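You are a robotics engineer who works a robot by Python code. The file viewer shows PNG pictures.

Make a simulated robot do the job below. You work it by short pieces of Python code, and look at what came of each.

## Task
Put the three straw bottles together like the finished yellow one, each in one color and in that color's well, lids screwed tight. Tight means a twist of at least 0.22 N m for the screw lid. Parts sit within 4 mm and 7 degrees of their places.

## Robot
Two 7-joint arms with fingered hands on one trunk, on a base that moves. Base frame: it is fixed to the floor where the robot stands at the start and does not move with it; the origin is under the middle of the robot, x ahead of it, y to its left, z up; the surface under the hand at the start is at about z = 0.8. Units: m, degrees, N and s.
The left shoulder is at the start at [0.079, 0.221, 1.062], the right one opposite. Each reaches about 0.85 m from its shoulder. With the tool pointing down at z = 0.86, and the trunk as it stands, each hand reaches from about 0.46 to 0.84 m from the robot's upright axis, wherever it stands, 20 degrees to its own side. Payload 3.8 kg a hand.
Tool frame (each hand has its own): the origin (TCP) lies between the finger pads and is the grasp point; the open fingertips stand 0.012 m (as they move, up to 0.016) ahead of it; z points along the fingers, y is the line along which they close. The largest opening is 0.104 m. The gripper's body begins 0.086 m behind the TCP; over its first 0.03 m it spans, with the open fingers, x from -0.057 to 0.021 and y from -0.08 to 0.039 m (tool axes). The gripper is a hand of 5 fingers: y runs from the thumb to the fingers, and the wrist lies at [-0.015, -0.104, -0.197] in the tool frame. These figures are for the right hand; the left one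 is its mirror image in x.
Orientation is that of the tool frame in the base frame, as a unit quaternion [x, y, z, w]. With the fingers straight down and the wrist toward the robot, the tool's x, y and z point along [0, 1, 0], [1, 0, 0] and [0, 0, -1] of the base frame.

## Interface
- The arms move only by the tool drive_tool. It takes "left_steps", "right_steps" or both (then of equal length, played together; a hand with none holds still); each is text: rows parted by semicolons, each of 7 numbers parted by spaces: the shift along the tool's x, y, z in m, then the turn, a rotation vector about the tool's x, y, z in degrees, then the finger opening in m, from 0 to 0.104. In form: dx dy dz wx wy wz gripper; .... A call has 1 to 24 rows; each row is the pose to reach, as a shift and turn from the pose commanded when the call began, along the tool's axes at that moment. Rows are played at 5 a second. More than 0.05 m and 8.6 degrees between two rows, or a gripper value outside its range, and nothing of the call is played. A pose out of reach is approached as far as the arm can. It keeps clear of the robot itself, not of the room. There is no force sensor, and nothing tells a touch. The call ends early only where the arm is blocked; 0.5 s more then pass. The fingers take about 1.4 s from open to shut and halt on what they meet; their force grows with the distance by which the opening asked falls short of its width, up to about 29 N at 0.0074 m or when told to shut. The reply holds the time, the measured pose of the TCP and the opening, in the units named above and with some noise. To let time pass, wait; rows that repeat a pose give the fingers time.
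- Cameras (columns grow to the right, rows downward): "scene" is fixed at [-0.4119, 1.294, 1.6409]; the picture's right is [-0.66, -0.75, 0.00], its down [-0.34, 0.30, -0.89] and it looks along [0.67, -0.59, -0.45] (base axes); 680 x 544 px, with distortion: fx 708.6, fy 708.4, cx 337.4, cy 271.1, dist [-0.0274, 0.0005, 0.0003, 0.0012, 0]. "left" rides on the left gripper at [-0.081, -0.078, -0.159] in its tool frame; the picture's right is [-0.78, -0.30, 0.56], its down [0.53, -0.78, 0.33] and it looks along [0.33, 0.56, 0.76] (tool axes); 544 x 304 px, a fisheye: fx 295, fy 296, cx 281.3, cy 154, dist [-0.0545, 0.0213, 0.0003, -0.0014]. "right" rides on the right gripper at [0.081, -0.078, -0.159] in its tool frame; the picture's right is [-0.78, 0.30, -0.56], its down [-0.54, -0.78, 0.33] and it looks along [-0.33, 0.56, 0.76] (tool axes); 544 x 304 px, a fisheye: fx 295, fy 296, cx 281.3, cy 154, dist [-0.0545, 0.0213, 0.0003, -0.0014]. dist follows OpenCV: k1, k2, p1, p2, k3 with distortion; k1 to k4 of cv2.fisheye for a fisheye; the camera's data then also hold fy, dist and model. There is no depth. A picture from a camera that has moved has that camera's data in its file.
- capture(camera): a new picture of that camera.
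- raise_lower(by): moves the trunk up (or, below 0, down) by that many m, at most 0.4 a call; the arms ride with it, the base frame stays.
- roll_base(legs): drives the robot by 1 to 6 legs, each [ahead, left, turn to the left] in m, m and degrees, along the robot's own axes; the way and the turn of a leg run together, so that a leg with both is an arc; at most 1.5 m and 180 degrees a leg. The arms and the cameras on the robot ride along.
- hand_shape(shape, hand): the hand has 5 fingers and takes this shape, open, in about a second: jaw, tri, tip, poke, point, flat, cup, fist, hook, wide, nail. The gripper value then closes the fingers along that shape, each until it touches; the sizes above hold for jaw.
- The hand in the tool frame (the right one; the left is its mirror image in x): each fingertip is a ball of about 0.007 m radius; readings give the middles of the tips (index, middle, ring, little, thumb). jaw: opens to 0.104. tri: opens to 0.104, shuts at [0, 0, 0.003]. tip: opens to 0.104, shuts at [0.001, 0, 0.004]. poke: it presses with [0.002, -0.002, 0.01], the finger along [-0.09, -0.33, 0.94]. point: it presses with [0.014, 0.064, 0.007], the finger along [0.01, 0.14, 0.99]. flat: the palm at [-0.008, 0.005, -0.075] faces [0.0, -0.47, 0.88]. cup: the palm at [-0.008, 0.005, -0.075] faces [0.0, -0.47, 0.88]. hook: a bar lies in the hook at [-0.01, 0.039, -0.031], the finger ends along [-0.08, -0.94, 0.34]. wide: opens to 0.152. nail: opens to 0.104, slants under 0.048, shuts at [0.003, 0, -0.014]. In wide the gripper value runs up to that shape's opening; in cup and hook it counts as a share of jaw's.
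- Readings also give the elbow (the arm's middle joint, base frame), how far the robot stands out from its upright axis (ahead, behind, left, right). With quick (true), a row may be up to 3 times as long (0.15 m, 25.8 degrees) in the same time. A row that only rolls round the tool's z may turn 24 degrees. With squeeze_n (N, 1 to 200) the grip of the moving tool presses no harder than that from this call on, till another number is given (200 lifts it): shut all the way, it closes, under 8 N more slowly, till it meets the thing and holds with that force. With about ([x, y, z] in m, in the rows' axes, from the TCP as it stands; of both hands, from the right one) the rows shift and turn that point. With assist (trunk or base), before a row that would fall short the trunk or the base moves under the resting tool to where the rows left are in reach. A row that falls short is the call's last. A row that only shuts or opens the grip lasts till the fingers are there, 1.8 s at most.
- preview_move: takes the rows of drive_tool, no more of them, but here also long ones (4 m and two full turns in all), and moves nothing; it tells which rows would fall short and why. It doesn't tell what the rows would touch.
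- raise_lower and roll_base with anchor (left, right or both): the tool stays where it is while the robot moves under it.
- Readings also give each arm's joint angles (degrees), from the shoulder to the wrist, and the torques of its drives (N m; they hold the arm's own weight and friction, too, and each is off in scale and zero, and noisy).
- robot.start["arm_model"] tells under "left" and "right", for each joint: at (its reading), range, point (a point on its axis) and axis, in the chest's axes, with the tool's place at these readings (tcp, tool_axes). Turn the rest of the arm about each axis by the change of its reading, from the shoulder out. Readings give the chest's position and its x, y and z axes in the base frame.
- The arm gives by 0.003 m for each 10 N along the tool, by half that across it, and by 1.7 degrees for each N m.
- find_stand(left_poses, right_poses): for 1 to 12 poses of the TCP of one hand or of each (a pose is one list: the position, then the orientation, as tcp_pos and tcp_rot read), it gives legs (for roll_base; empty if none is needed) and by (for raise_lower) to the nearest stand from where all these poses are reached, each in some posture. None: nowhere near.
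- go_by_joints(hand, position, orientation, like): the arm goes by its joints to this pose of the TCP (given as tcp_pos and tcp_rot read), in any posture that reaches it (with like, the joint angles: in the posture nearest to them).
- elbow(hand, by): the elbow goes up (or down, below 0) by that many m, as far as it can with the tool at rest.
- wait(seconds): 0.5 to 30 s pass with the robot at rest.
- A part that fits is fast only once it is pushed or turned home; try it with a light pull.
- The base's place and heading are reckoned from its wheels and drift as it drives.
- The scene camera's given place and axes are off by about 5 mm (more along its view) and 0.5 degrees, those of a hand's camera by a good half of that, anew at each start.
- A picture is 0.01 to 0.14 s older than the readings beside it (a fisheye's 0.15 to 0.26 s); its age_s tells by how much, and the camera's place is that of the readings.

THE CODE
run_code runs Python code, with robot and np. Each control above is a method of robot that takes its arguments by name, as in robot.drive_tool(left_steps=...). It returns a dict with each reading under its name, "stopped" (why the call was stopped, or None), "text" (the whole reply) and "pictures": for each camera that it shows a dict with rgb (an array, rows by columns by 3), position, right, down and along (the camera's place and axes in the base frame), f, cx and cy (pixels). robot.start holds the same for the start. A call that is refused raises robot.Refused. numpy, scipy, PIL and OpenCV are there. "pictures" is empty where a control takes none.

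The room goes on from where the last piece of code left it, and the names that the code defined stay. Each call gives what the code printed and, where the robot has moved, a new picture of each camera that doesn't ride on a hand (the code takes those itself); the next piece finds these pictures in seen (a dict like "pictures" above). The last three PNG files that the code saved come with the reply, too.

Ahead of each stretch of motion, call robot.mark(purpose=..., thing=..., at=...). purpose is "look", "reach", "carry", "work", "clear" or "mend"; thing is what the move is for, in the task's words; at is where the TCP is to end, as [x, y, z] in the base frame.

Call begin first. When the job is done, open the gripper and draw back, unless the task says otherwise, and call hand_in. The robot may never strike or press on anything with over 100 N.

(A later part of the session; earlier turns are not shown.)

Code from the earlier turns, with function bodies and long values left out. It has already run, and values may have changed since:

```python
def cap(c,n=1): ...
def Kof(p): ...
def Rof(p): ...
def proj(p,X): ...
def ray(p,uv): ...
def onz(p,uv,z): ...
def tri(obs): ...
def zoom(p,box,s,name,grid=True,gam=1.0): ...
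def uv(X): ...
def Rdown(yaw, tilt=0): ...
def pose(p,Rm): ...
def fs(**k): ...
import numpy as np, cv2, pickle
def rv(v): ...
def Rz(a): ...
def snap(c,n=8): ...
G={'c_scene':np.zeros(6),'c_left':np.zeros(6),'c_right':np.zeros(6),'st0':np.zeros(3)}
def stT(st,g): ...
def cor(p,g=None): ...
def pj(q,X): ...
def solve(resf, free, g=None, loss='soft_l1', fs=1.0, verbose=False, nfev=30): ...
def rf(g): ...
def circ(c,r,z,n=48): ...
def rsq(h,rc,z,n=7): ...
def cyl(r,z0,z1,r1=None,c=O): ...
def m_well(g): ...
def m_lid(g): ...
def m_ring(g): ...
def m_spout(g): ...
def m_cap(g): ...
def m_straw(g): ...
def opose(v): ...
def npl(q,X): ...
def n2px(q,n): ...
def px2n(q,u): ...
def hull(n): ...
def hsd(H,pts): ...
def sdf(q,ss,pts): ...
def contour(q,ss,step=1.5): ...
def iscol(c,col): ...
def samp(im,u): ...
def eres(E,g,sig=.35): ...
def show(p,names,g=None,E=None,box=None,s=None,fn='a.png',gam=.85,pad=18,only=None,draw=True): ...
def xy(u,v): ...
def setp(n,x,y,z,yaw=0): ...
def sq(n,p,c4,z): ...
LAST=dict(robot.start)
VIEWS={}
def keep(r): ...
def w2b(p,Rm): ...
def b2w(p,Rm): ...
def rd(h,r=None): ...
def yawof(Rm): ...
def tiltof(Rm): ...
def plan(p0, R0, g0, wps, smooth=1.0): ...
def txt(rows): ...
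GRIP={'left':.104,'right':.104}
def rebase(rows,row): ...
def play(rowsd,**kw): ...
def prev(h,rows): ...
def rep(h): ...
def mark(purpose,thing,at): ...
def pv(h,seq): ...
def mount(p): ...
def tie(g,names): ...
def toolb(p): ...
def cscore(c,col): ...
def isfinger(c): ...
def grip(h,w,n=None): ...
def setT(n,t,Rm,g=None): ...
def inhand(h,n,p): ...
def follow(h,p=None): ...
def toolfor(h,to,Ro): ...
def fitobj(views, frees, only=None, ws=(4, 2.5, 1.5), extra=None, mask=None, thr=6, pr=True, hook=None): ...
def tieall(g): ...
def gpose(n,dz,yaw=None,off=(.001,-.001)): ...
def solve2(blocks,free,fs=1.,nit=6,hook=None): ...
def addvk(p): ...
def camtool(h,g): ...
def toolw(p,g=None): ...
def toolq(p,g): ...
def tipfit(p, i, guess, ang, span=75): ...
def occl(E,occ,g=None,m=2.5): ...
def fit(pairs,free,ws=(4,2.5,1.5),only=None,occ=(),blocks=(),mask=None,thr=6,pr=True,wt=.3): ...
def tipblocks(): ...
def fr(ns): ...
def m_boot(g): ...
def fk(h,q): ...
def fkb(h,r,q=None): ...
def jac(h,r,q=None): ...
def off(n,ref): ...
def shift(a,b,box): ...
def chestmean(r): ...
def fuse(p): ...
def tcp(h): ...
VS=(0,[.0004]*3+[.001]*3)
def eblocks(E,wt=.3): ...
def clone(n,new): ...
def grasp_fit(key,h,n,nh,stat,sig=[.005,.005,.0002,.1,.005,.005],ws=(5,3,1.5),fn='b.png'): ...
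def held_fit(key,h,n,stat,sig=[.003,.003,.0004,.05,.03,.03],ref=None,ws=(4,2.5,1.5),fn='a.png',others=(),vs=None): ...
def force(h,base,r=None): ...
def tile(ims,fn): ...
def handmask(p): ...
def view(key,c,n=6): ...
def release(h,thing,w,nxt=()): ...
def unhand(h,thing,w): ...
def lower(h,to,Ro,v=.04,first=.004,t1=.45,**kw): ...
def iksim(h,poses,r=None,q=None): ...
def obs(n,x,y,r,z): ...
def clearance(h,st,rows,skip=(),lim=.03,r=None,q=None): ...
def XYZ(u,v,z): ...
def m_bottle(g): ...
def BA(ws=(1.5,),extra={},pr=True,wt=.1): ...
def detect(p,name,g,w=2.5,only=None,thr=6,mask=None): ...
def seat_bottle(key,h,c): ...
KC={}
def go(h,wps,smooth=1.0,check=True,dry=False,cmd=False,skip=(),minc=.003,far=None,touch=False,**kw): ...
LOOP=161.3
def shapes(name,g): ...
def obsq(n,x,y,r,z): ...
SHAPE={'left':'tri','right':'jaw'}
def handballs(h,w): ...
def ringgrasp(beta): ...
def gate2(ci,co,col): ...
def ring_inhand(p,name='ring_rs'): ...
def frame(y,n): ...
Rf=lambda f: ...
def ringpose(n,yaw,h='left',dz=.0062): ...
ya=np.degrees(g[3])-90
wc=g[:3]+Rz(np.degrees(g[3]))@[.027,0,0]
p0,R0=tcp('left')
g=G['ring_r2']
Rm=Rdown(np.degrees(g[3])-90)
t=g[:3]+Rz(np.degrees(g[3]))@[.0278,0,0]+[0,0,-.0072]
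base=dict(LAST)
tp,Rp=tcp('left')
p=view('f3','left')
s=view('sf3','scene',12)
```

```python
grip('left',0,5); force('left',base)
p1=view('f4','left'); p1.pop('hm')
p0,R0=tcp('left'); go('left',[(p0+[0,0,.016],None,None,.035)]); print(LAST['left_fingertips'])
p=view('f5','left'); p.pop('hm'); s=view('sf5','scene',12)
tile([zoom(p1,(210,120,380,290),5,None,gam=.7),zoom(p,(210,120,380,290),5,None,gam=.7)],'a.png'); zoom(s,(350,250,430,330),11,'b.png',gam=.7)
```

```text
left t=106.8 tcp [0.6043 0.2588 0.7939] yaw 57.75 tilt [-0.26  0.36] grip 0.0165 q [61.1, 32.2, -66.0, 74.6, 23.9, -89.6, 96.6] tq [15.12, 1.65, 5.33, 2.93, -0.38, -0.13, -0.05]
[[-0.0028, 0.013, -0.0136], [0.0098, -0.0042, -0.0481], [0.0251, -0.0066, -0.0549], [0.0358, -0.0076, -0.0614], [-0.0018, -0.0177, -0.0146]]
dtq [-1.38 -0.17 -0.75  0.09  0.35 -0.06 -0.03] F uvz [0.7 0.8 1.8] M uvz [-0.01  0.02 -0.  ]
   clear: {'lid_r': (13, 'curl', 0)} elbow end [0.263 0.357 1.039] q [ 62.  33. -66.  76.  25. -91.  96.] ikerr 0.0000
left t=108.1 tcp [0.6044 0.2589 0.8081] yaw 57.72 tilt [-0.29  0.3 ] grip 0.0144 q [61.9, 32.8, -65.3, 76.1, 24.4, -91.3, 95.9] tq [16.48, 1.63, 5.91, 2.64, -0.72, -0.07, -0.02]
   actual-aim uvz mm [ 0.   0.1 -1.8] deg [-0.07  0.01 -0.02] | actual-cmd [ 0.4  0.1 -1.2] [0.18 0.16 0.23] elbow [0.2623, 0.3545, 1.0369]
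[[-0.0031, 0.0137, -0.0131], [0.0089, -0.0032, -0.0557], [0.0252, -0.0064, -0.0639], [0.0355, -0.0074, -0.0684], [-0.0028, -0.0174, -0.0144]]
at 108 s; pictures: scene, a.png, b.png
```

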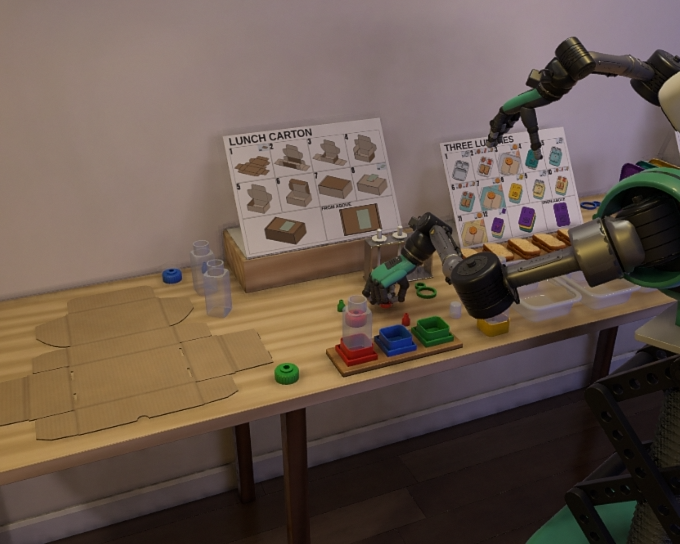

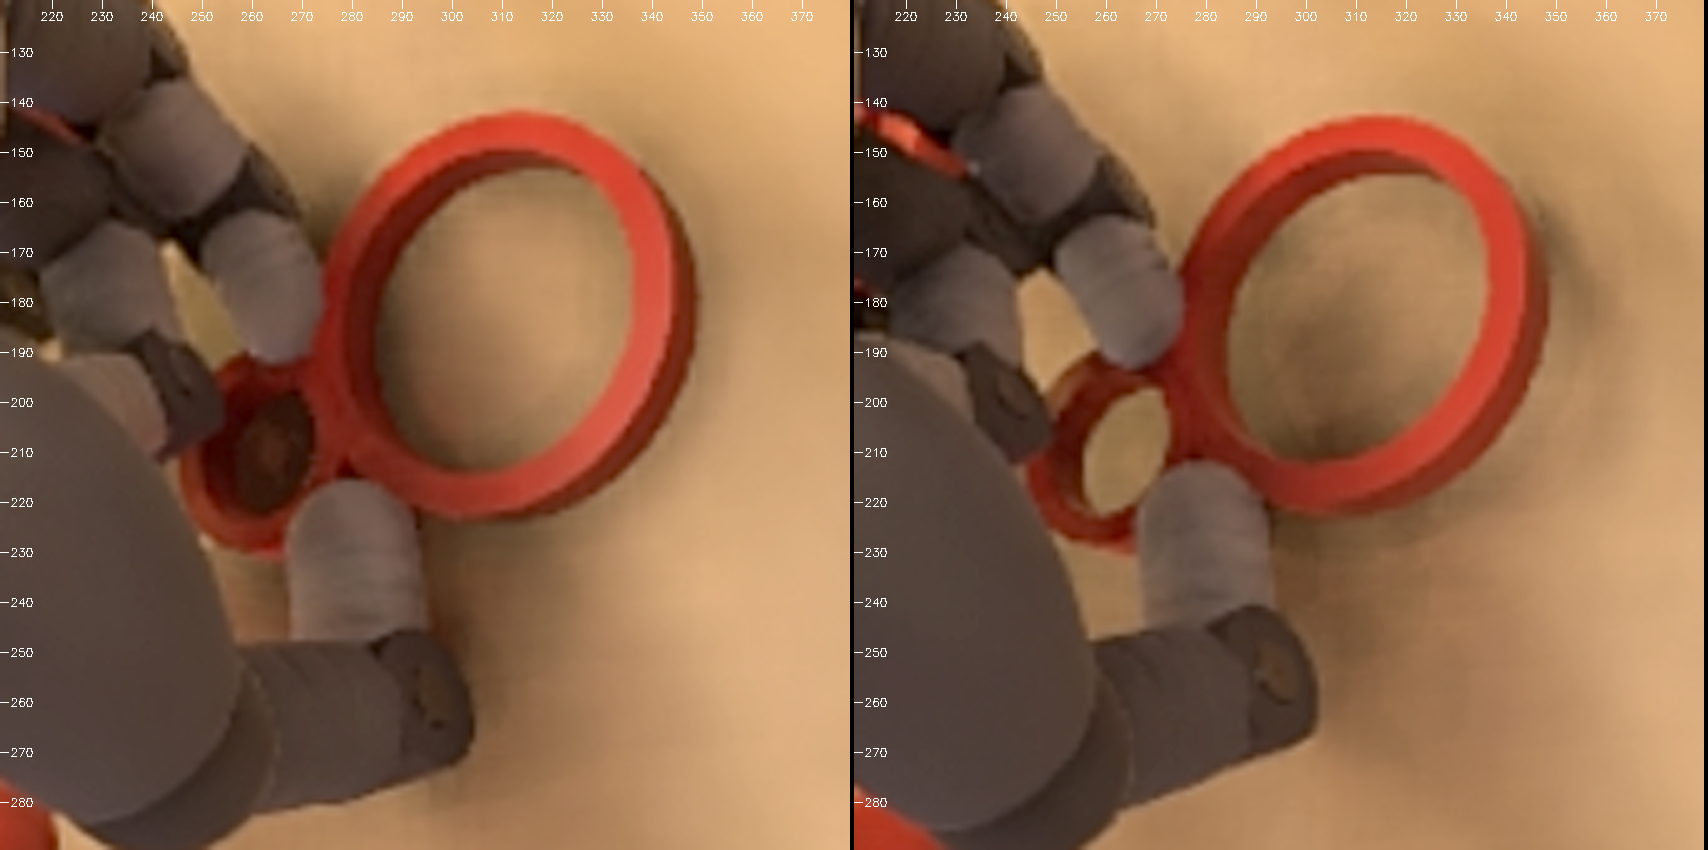

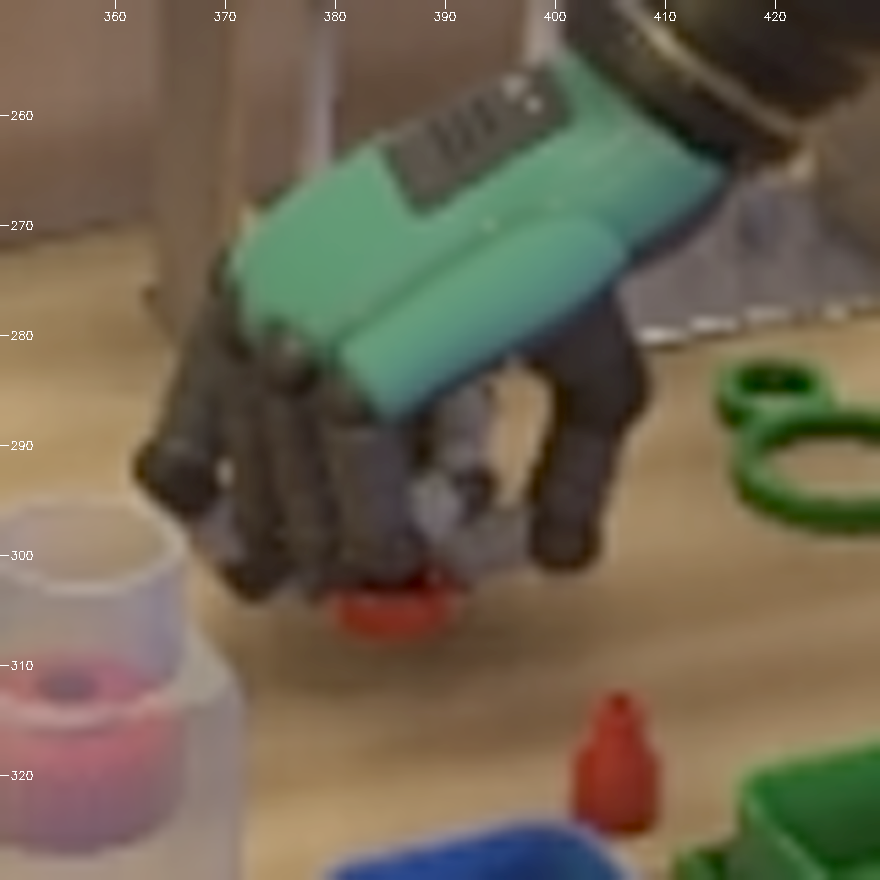

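```python
G['v_f4']=G['v_f2'].copy(); clone('ring_r2','ring_rh')
E=fit([(p1,['spout_g','ring_g','spout_r'])],{'v_f4':VS},wt=.05,pr=False)
E=fit([(p1,['ring_rh'])],{'ring_rh':(None,[.003,.003,.0003,.1,.02,.02])},wt=.1); inhand('left','ring_rh',p1)
follow('left',p); E=fit([(p,['ring_rh'])],{'ring_rh':(None,[.002,.002,.0007,.1,.1,.1])},wt=.1); inhand('left','ring_rh',p); im=show(p,['ring_rh'],E=E,fn='b.png')
b=G['bottle_r']; t,Rm=toolfor('left',b[:3]+[0,0,.1285],Rz(LOOP)); p0,R0=tcp('left'); print(yawof(Rm),tiltof(Rm))
mark('carry','red ring',t-[0,0,.024])
wps=[(p0+[0,0,.05],None,None,.1),(p0+[-.02,.04,.13],Rdown(62),None,.15),(t+[0.012,-.03,.03],Rm,None,.15),(t+[0,0,.025],Rm,None,.09),(t+[0,0,.008],Rm,None,.05)]
print(len(plan(p0,R0,0,wps)))
go('left',wps,skip=['bottle_r']); print(LAST['left_fingertips'])
STAT=['well_r','well_b','well_g','boot_g2','boot_r2','boot_b2','lid_r','lid_g','spout_r','spout_g','ring_g']
p=view('f6','left'); follow('left',p); im=show(p,['ring_rh','bottle_r'],fn='a.png')
```

```text
med res 0.102 n 204
ring_rh [0.6292 0.244  0.8002] [147.56   0.51  -0.4 ] moved [ 0.1 -0.3  0. ] sd [0.09 0.2  0.27] [0.5 0.4 0.5]
in hand ring_rh [-0.0278 -0.0005 -0.0068] yaw 89.84 axis [ 0.42 -0.44]
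med res 0.148 n 265
ring_rh [0.6276 0.2446 0.8138] [148.74  -1.31   4.33] moved [-0.1  1.  -0.9] sd [0.1  0.33 0.48] [0.46 0.45 0.49]
in hand ring_rh [-0.0272  0.0003 -0.0059] yaw 90.92 axis [-2.55  3.51]
70.37572299653793 [3.5851 2.4439]
17
   clear: {'lid_r': (20, 'curl', 0)} elbow end [0.114 0.504 1.145] q [ 64.  80. -61. 112.  43. -95. 101.] ikerr 0.0002
left t=112.0 tcp [0.4724 0.4603 0.9453] yaw 70.32 tilt [3.43 2.57] grip 0.0151 q [53.9, 78.3, -50.1, 112.3, 41.5, -96.3, 99.3] tq [10.1, 6.09, 7.22, 0.78, -0.83, -0.17, -0.03]
   actual-aim uvz mm [1.  0.8 0.8] deg [ 0.07  0.19 -0.04] | actual-cmd [1.  0.8 0.8] [ 0.07  0.19 -0.04] elbow [0.1185, 0.5017, 1.1328]
[[-0.0026, 0.0129, -0.0137], [0.0087, -0.0023, -0.0577], [0.0252, -0.0064, -0.0639], [0.037, -0.0062, -0.0693], [-0.0021, -0.0175, -0.0149]]
at 112 s; pictures: scene, b.png, a.png
```

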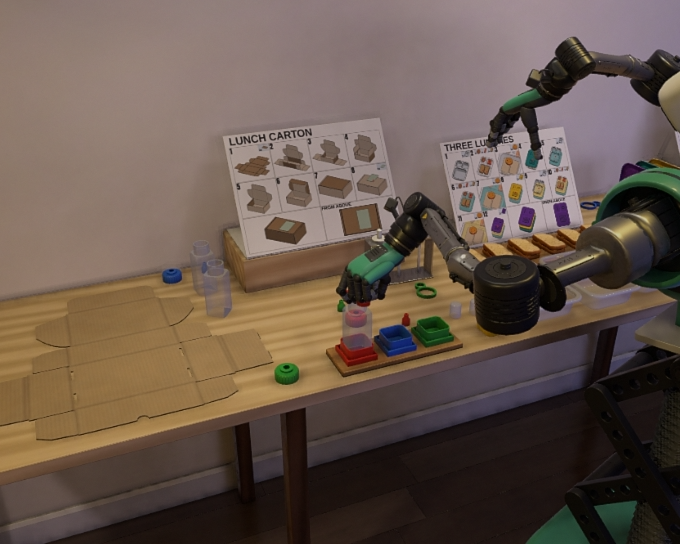

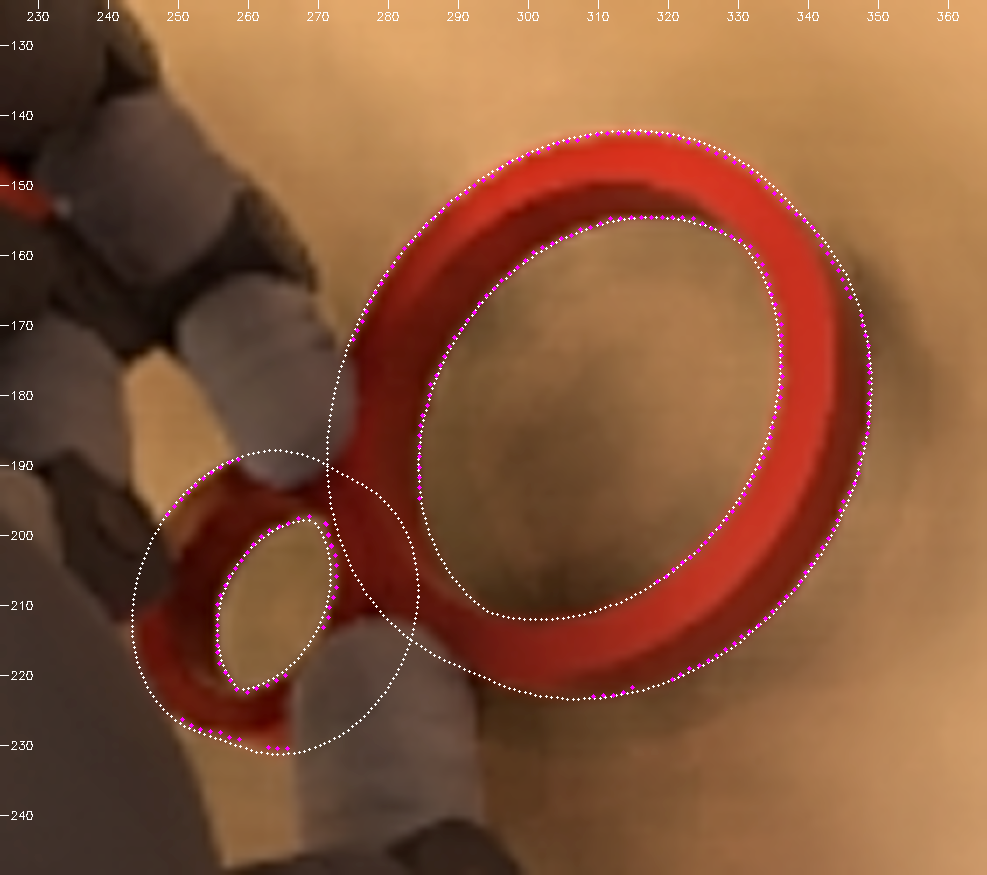

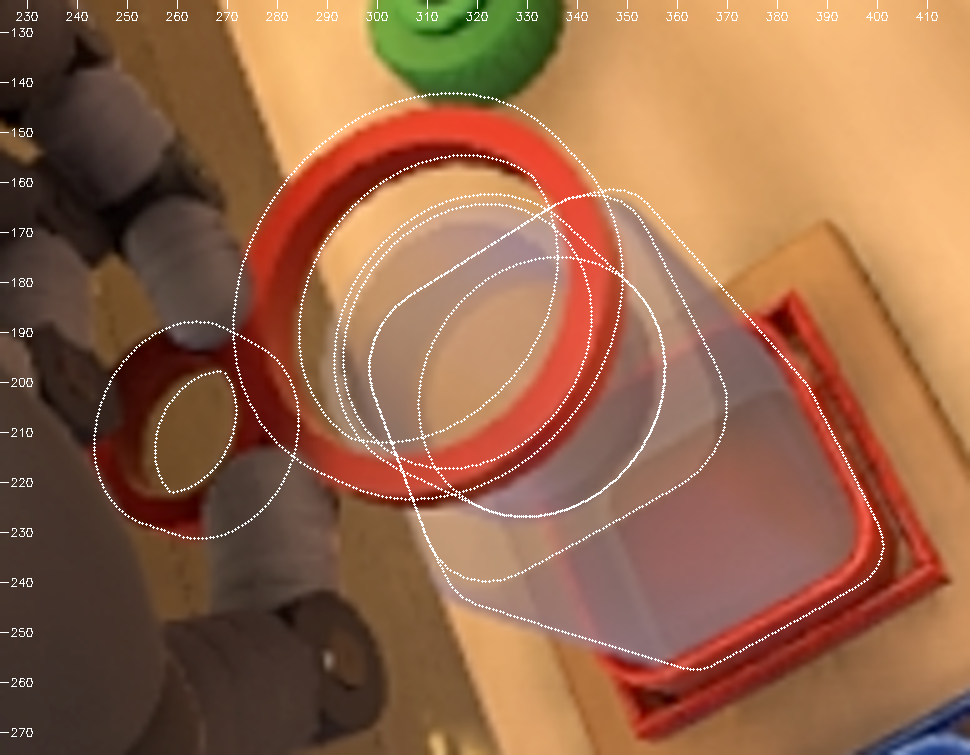

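```python
s=view('sf6','scene',16); rr=view('rf6','right',8); del rr['hm']; hm=p.pop('hm')
E=fit([(rr,['well_b','well_g','boot_g2','boot_b2','lid_r','spout_r','ring_g','spout_g'])],{rr['vk']:VS},wt=.05,ws=(3,1.5))
E=fit([(p,['well_r','well_b','boot_b2','lid_r','lid_g','spout_g'])],{p['vk']:(0,[.0007]*3+[.001]*3)},wt=.1,ws=(3,1.5),occ=['bottle_r','ring_rh']); follow('left',p)
def notin(p,n,m=2.5,sn='out'):
    q=cor(p); ss=shapes(n,G)[sn][0]; return lambda u,s_: sdf(q,ss,px2n(q,u))*q['f']>m
E1=fit([(p,['ring_rh']),(rr,['ring_rh'])],{'ring_rh':(None,[.002,.002,.003,.1,.15,.15])},wt=.1,ws=(4,3,2,1.5)); inhand('left','ring_rh',p)
q=cor(p); sh=shapes('ring_rh',G)
def offring(u,sn):
    n=px2n(q,u); return ((sdf(q,sh['out'][0],n)*295>2.5)|(sdf(q,sh['in'][0],n)*295<-2.5))&(u[:,0]>303)
E2=fit([(p,['bottle_r'])],{'bottle_r':(None,[.001,.001,.0002,.02,.008,.008])},wt=.1,ws=(4,3,2,1.5),thr=4,mask=offring)
def neck(c): Rm,t=opose(G['bottle_'+c]); return t+Rm[:,2]*G['d_bottle'][4]
print('ring-neck',uv(G['ring_rh'][:3]-neck('r'))*1e3)
tile([show(p,['ring_rh','bottle_r'],E=E1+E2,fn=None,s=6,pad=6),show(rr,['ring_rh','bottle_r'],E=E1,fn=None,s=9,pad=6)],'a.png'); im=show(s,['ring_rh','bottle_r'],fn='b.png',s=10)
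```

```text
med res 0.181 n 631
v_rf6 [ 0.1 -0.   0.1] [-0.02 -0.02  0.  ] sd [0.3 0.3 0.4] [0.04 0.04 0.05]
med res 0.111 n 643
v_f6 [ 1.1 -0.1 -0.5] [-0.02 -0.04  0.02] sd [0.3 0.2 0.3] [0.05 0.05 0.04]
med res 0.151 n 458
ring_rh [0.4979 0.4508 0.9503] [160.35   3.96   2.5 ] moved [-1.1 -0.2 -1.5] sd [0.08 0.25 0.34] [0.39 0.41 0.44]
in hand ring_rh [-0.0262 -0.0003 -0.0044] yaw 89.9 axis [-6.09  0.68]
med res 0.169 n 219
bottle_r [0.4963 0.4508 0.8151] [-18.92   0.14  -0.02] moved [-0.2  0.  -0. ] sd [0.44 0.61 0.19] [0.5  0.31 0.24]
ring-neck [1.4316 0.804  6.6545]
at 112 s; pictures: a.png, b.png
```

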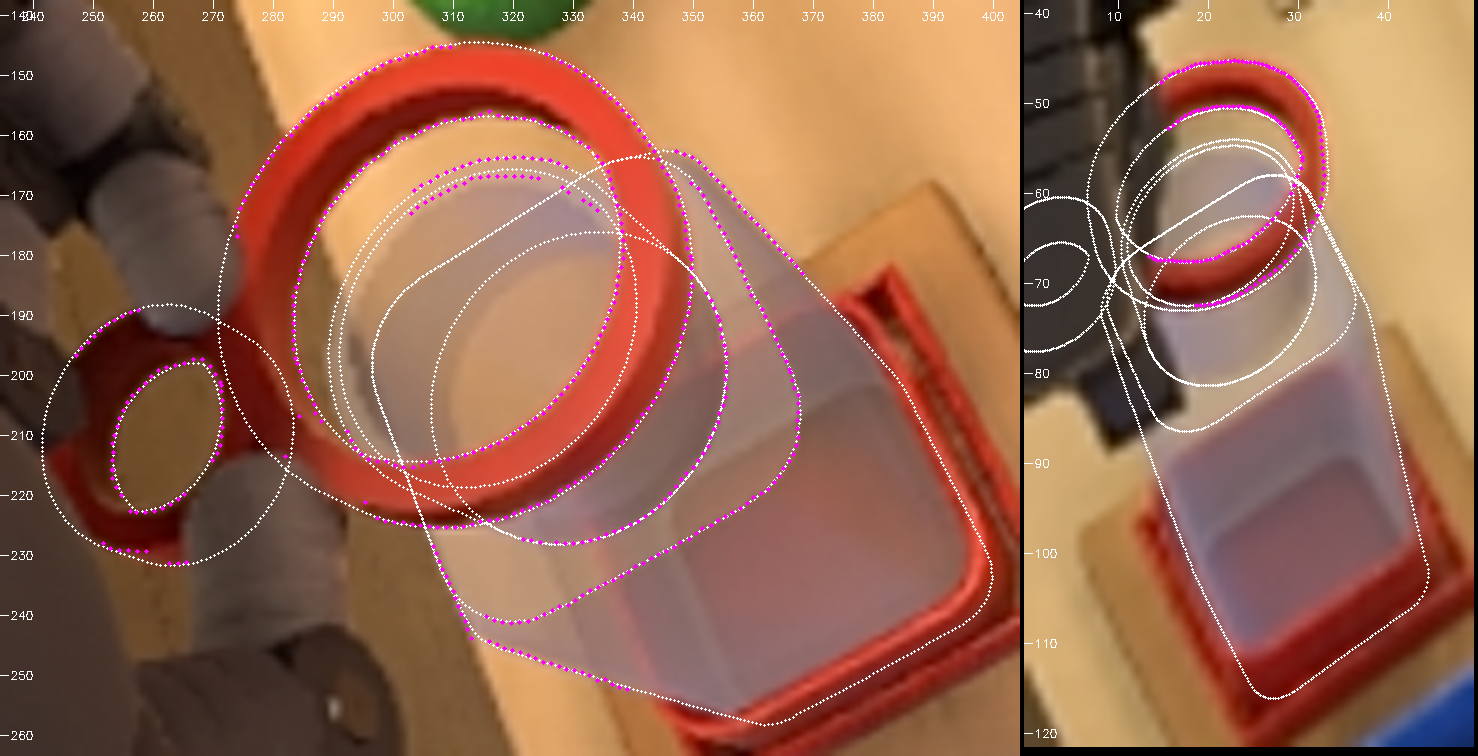

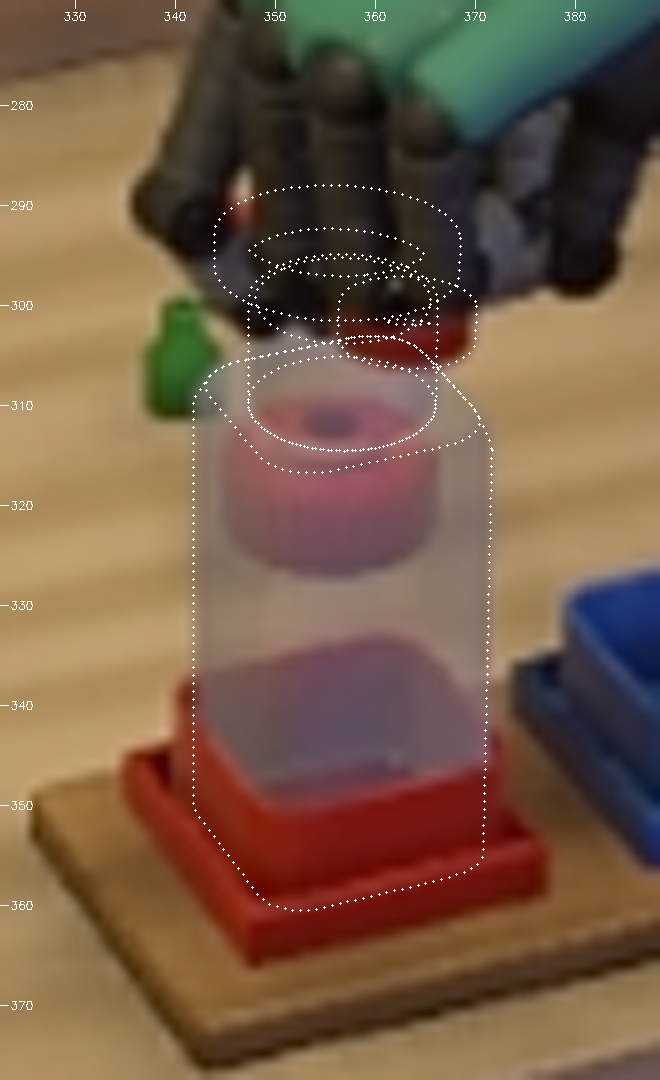

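```python
def ring_meas(key,h,c,n,stat,other=None,bsig=[.001,.001,.0002,.02,.006,.006]):
    p=view(key,h); p.pop('hm'); follow(h,p); b='bottle_'+c
    fit([(p,stat)],{p['vk']:(0,[.0007]*3+[.001]*3)},wt=.1,ws=(3,1.5),occ=[b,n],pr=False); follow(h,p); vs=[p]
    if other:
        o=view(key+'o',other,8); o.pop('hm'); fit([(o,stat+['well_g','boot_g2','ring_g','spout_r'][:4 if 'ring_g' in STAT else 2])],{o['vk']:VS},wt=.05,ws=(3,1.5),pr=False); vs.append(o)
    E1=fit([(v,[n]) for v in vs],{n:(None,[.002,.002,.0015,.1,.1,.1])},wt=.1,ws=(3,2,1.5)); inhand(h,n,p)
    q=cor(p); sh=shapes(n,G)
    def offring(u,sn):
        nn=px2n(q,u); return ((sdf(q,sh['out'][0],nn)*295>2.5)|(sdf(q,sh['in'][0],nn)*295<-2.5))&((u[:,0]>300) if h=='left' else (u[:,0]<265))
    E2=fit([(p,[b])],{b:(None,bsig)},wt=.1,ws=(3,2,1.5),thr=4,mask=offring)
    print('ring-neck uvz mm',(uv(G[n][:3]-neck(c))*1e3).round(2),'tilt about u,v',uv(np.r_[np.degrees(G[n][4:]),0]).round(1))
    tile([show(v,[n,b],E=E1+E2,fn=None,s=6 if v is p else 9,pad=6) for v in vs],'a.png'); return p
t,Rm=toolfor('left',neck('r')+[0,0,.002],Rz(LOOP))
go('left',[(t,Rm,None,.012,10)],skip=['bottle_r'])
RS=['well_r','well_b','boot_b2','lid_r','lid_g','spout_g']
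p=ring_meas('f7','left','r','ring_rh',RS,'right')
```

```text
clear: {} elbow end [0.104 0.505 1.14 ] q [ 53.  81. -50. 113.  45. -91. 103.] ikerr 0.0001
left t=113.2 tcp [0.4707 0.4591 0.9389] yaw 71.59 tilt [ 6.05 -1.14] grip 0.0151 q [52.1, 81.1, -49.5, 113.2, 44.7, -91.6, 103.1] tq [8.84, 6.86, 7.52, 0.95, -0.65, 0.0, 0.02]
   actual-aim uvz mm [-1.4 -0.4  0.4] deg [ 0.15 -0.01  0.19] | actual-cmd [0.4 0.3 0.3] [0.19 0.06 0.14] elbow [0.1043, 0.5063, 1.1378]
med res 0.170 n 471
ring_rh [0.4957 0.4511 0.946 ] [161.37  -0.08   0.09] moved [ 0.  -0.2  0.2] sd [0.08 0.22 0.35] [0.37 0.41 0.44]
in hand ring_rh [-0.0263 -0.0005 -0.0047] yaw 89.8 axis [-6.14  0.99]
med res 0.170 n 191
bottle_r [0.4961 0.451  0.8151] [-19.07   0.14  -0.15] moved [-0.2  0.2 -0. ] sd [0.41 0.53 0.19] [0.47 0.27 0.24]
ring-neck uvz mm [-0.17  0.35  2.35] tilt about u,v [-0.1  0.1  0. ]
at 113 s; pictures: scene, a.png
```

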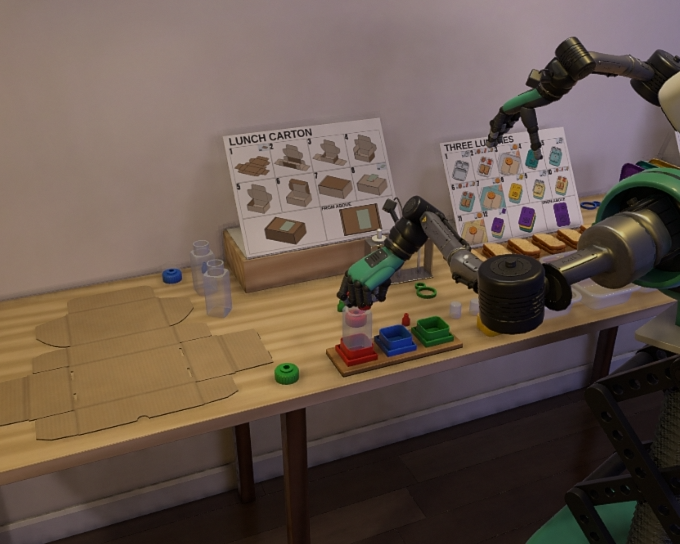

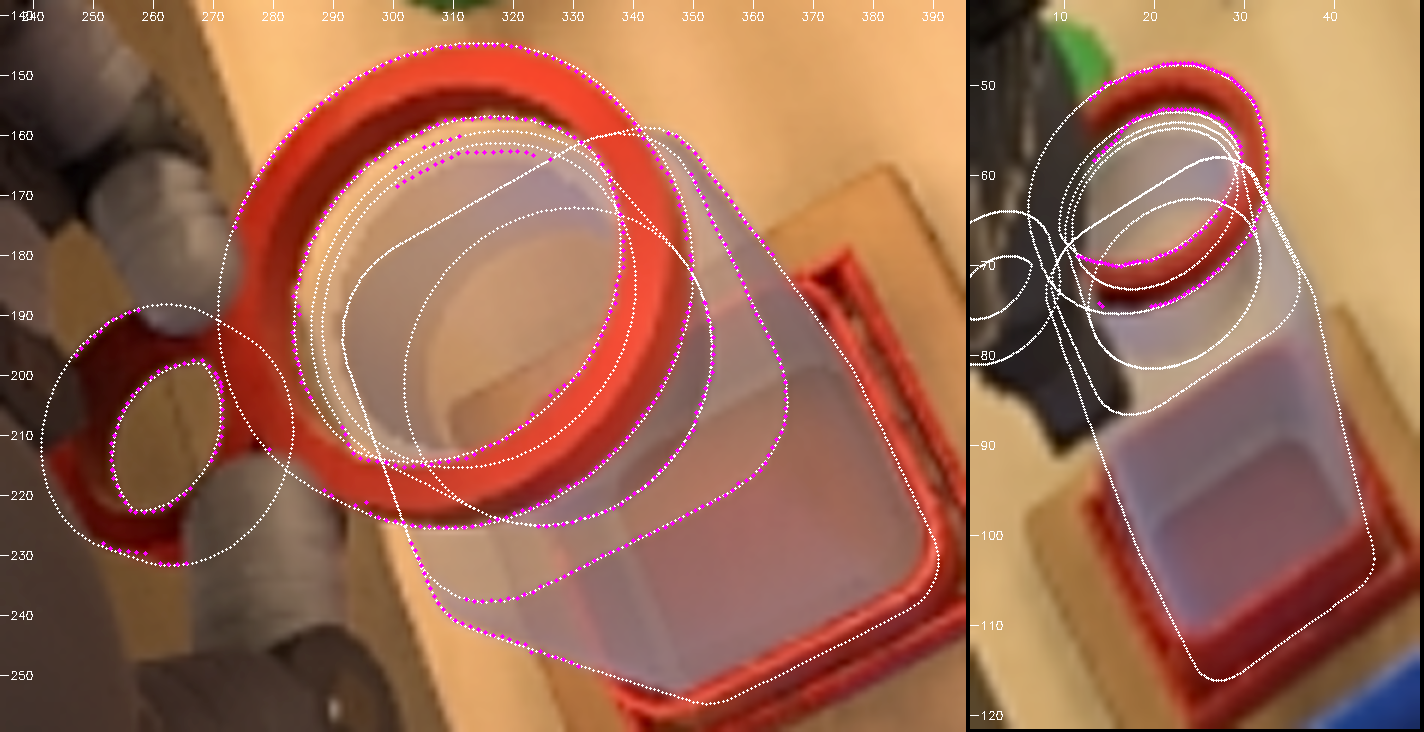

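```python
base=dict(LAST)
lower('left',neck('r')+[0,0,-.0215],Rz(LOOP),v=.02,first=.001,t1=.25,skip=['bottle_r'],touch=True); force('left',base); print(LAST['left_fingertips'])
p=ring_meas('f8','left','r','ring_rh',RS,'right',bsig=[.0005,.0005,.0001,.01,.003,.003])
```

```text
clear: {} elbow end [0.105 0.505 1.134] q [ 49.  80. -50. 112.  42. -89. 105.] ikerr 0.0003
left t=115.4 tcp [0.47   0.4585 0.915 ] yaw 71.56 tilt [ 6.04 -1.17] grip 0.0151 q [49.8, 80.6, -50.8, 112.5, 42.8, -89.0, 105.0] tq [9.21, 6.9, 7.32, 1.1, -0.71, -0.1, -0.02]
   actual-aim uvz mm [-1.2 -1.4  0.4] deg [-0.19  0.04  0.06] | actual-cmd [-0.4 -0.2  0.2] [-0.01  0.09  0.14] elbow [0.1057, 0.5053, 1.1327]
dtq [ 0.37  0.04 -0.2   0.15 -0.06 -0.1  -0.04] F uvz [ 0.5  0.2 -0.6] M uvz [-0.04 -0.02  0.02]
[[-0.0026, 0.0129, -0.0137], [0.0087, -0.0023, -0.0577], [0.0252, -0.0064, -0.0639], [0.037, -0.0062, -0.0693], [-0.0021, -0.0175, -0.0149]]
med res 0.158 n 360
ring_rh [0.496  0.4507 0.9219] [161.27   0.12  -0.11] moved [-0.1  0.3 -0.4] sd [0.09 0.25 0.41] [0.39 0.48 0.53]
in hand ring_rh [-0.0261 -0.0003 -0.0043] yaw 89.74 axis [-6.09  0.67]
med res 0.271 n 129
bottle_r [0.4964 0.4509 0.8151] [-19.08   0.25  -0.08] moved [ 0.2 -0.1 -0. ] sd [0.24 0.29 0.1 ] [0.4  0.14 0.14]
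ring-neck uvz mm [ -0.35   0.35 -21.68] tilt about u,v [ 0.1 -0.1  0. ]
at 115 s; pictures: scene, a.png
```

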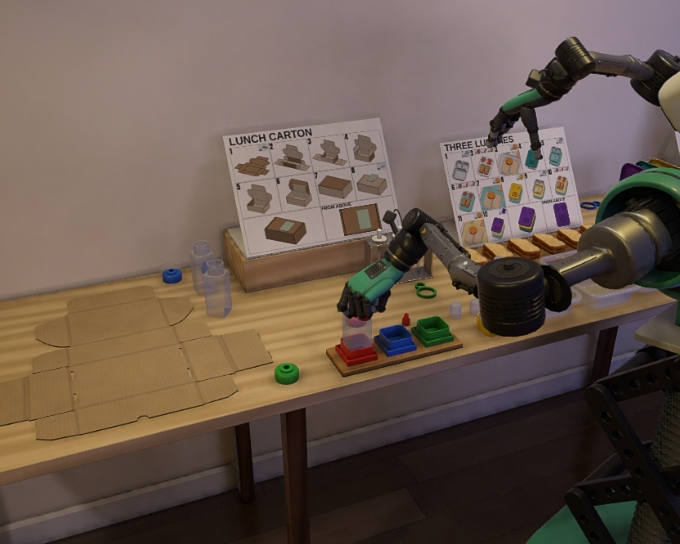

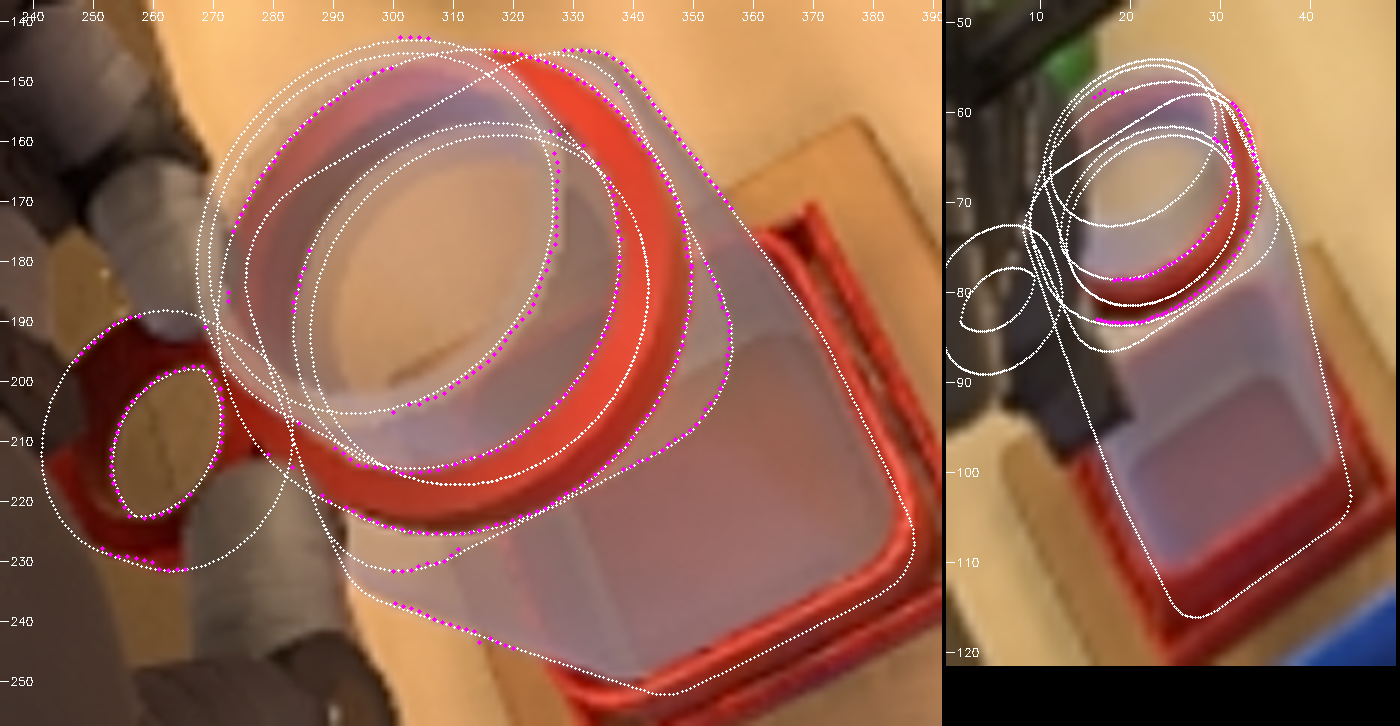

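```python
p0,R0=tcp('left'); mark('clear','red ring',p0)
go('left',[(p0-[0,0,.0012],None,.018,.005),(p0-[0,0,.0011],None,.044,.0003)],skip=['bottle_r'],touch=True,squeeze_n=12,far=False) if False else None
play({'left':np.array([[0,0,.001,0,0,0,0],[0,0,.001,0,0,0,.044]])},squeeze_n=10); KC['left']=(KC['left'][0]+KC['left'][1]@[0,0,.001],KC['left'][1]); rep('left')
p=view('f9','left'); p.pop('hm'); G['ring_r3']=G['ring_rh'].copy(); G['ring_r3'][2]-=.002
fit([(p,RS)],{p['vk']:VS},wt=.1,ws=(3,1.5),occ=['bottle_r','ring_r3'],pr=False)
E=fit([(p,['ring_r3'])],{'ring_r3':(None,[.001,.001,.002,.1,.05,.05])},wt=.1,ws=(3,2,1.5)); print(uv(G['ring_r3'][:3]-neck('r'))*1e3)
im=show(p,['ring_r3'],E=E,fn='a.png',s=6)
tile([zoom(VIEWS['b1'],(115,0,260,110),7,None,gam=.8),zoom(VIEWS['c1'],(390,0,544,190),4,None,gam=.8)],'b.png')
tile([zoom(VIEWS['0scene'],(360,215,440,292),11,None,gam=.8),zoom(VIEWS['0right'],(190,15,290,130),8,None,gam=.8)],'c.png')
```

```text
left t=117.2 tcp [0.4727 0.4589 0.9136] yaw 71.49 tilt [ 6.08 -1.11] grip 0.044 q [49.6, 80.5, -50.9, 112.5, 42.6, -88.9, 105.1] tq [9.26, 6.69, 7.37, 1.04, -0.75, -0.08, -0.01]
med res 0.153 n 300
ring_r3 [0.4961 0.4495 0.92  ] [159.89   1.57   0.09] moved [ 0.1 -1.3  0.1] sd [0.09 0.27 0.47] [0.32 0.55 0.53]
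[  0.1386  -0.8051 -23.5746]
at 117 s; pictures: scene, a.png, b.png, c.png
```

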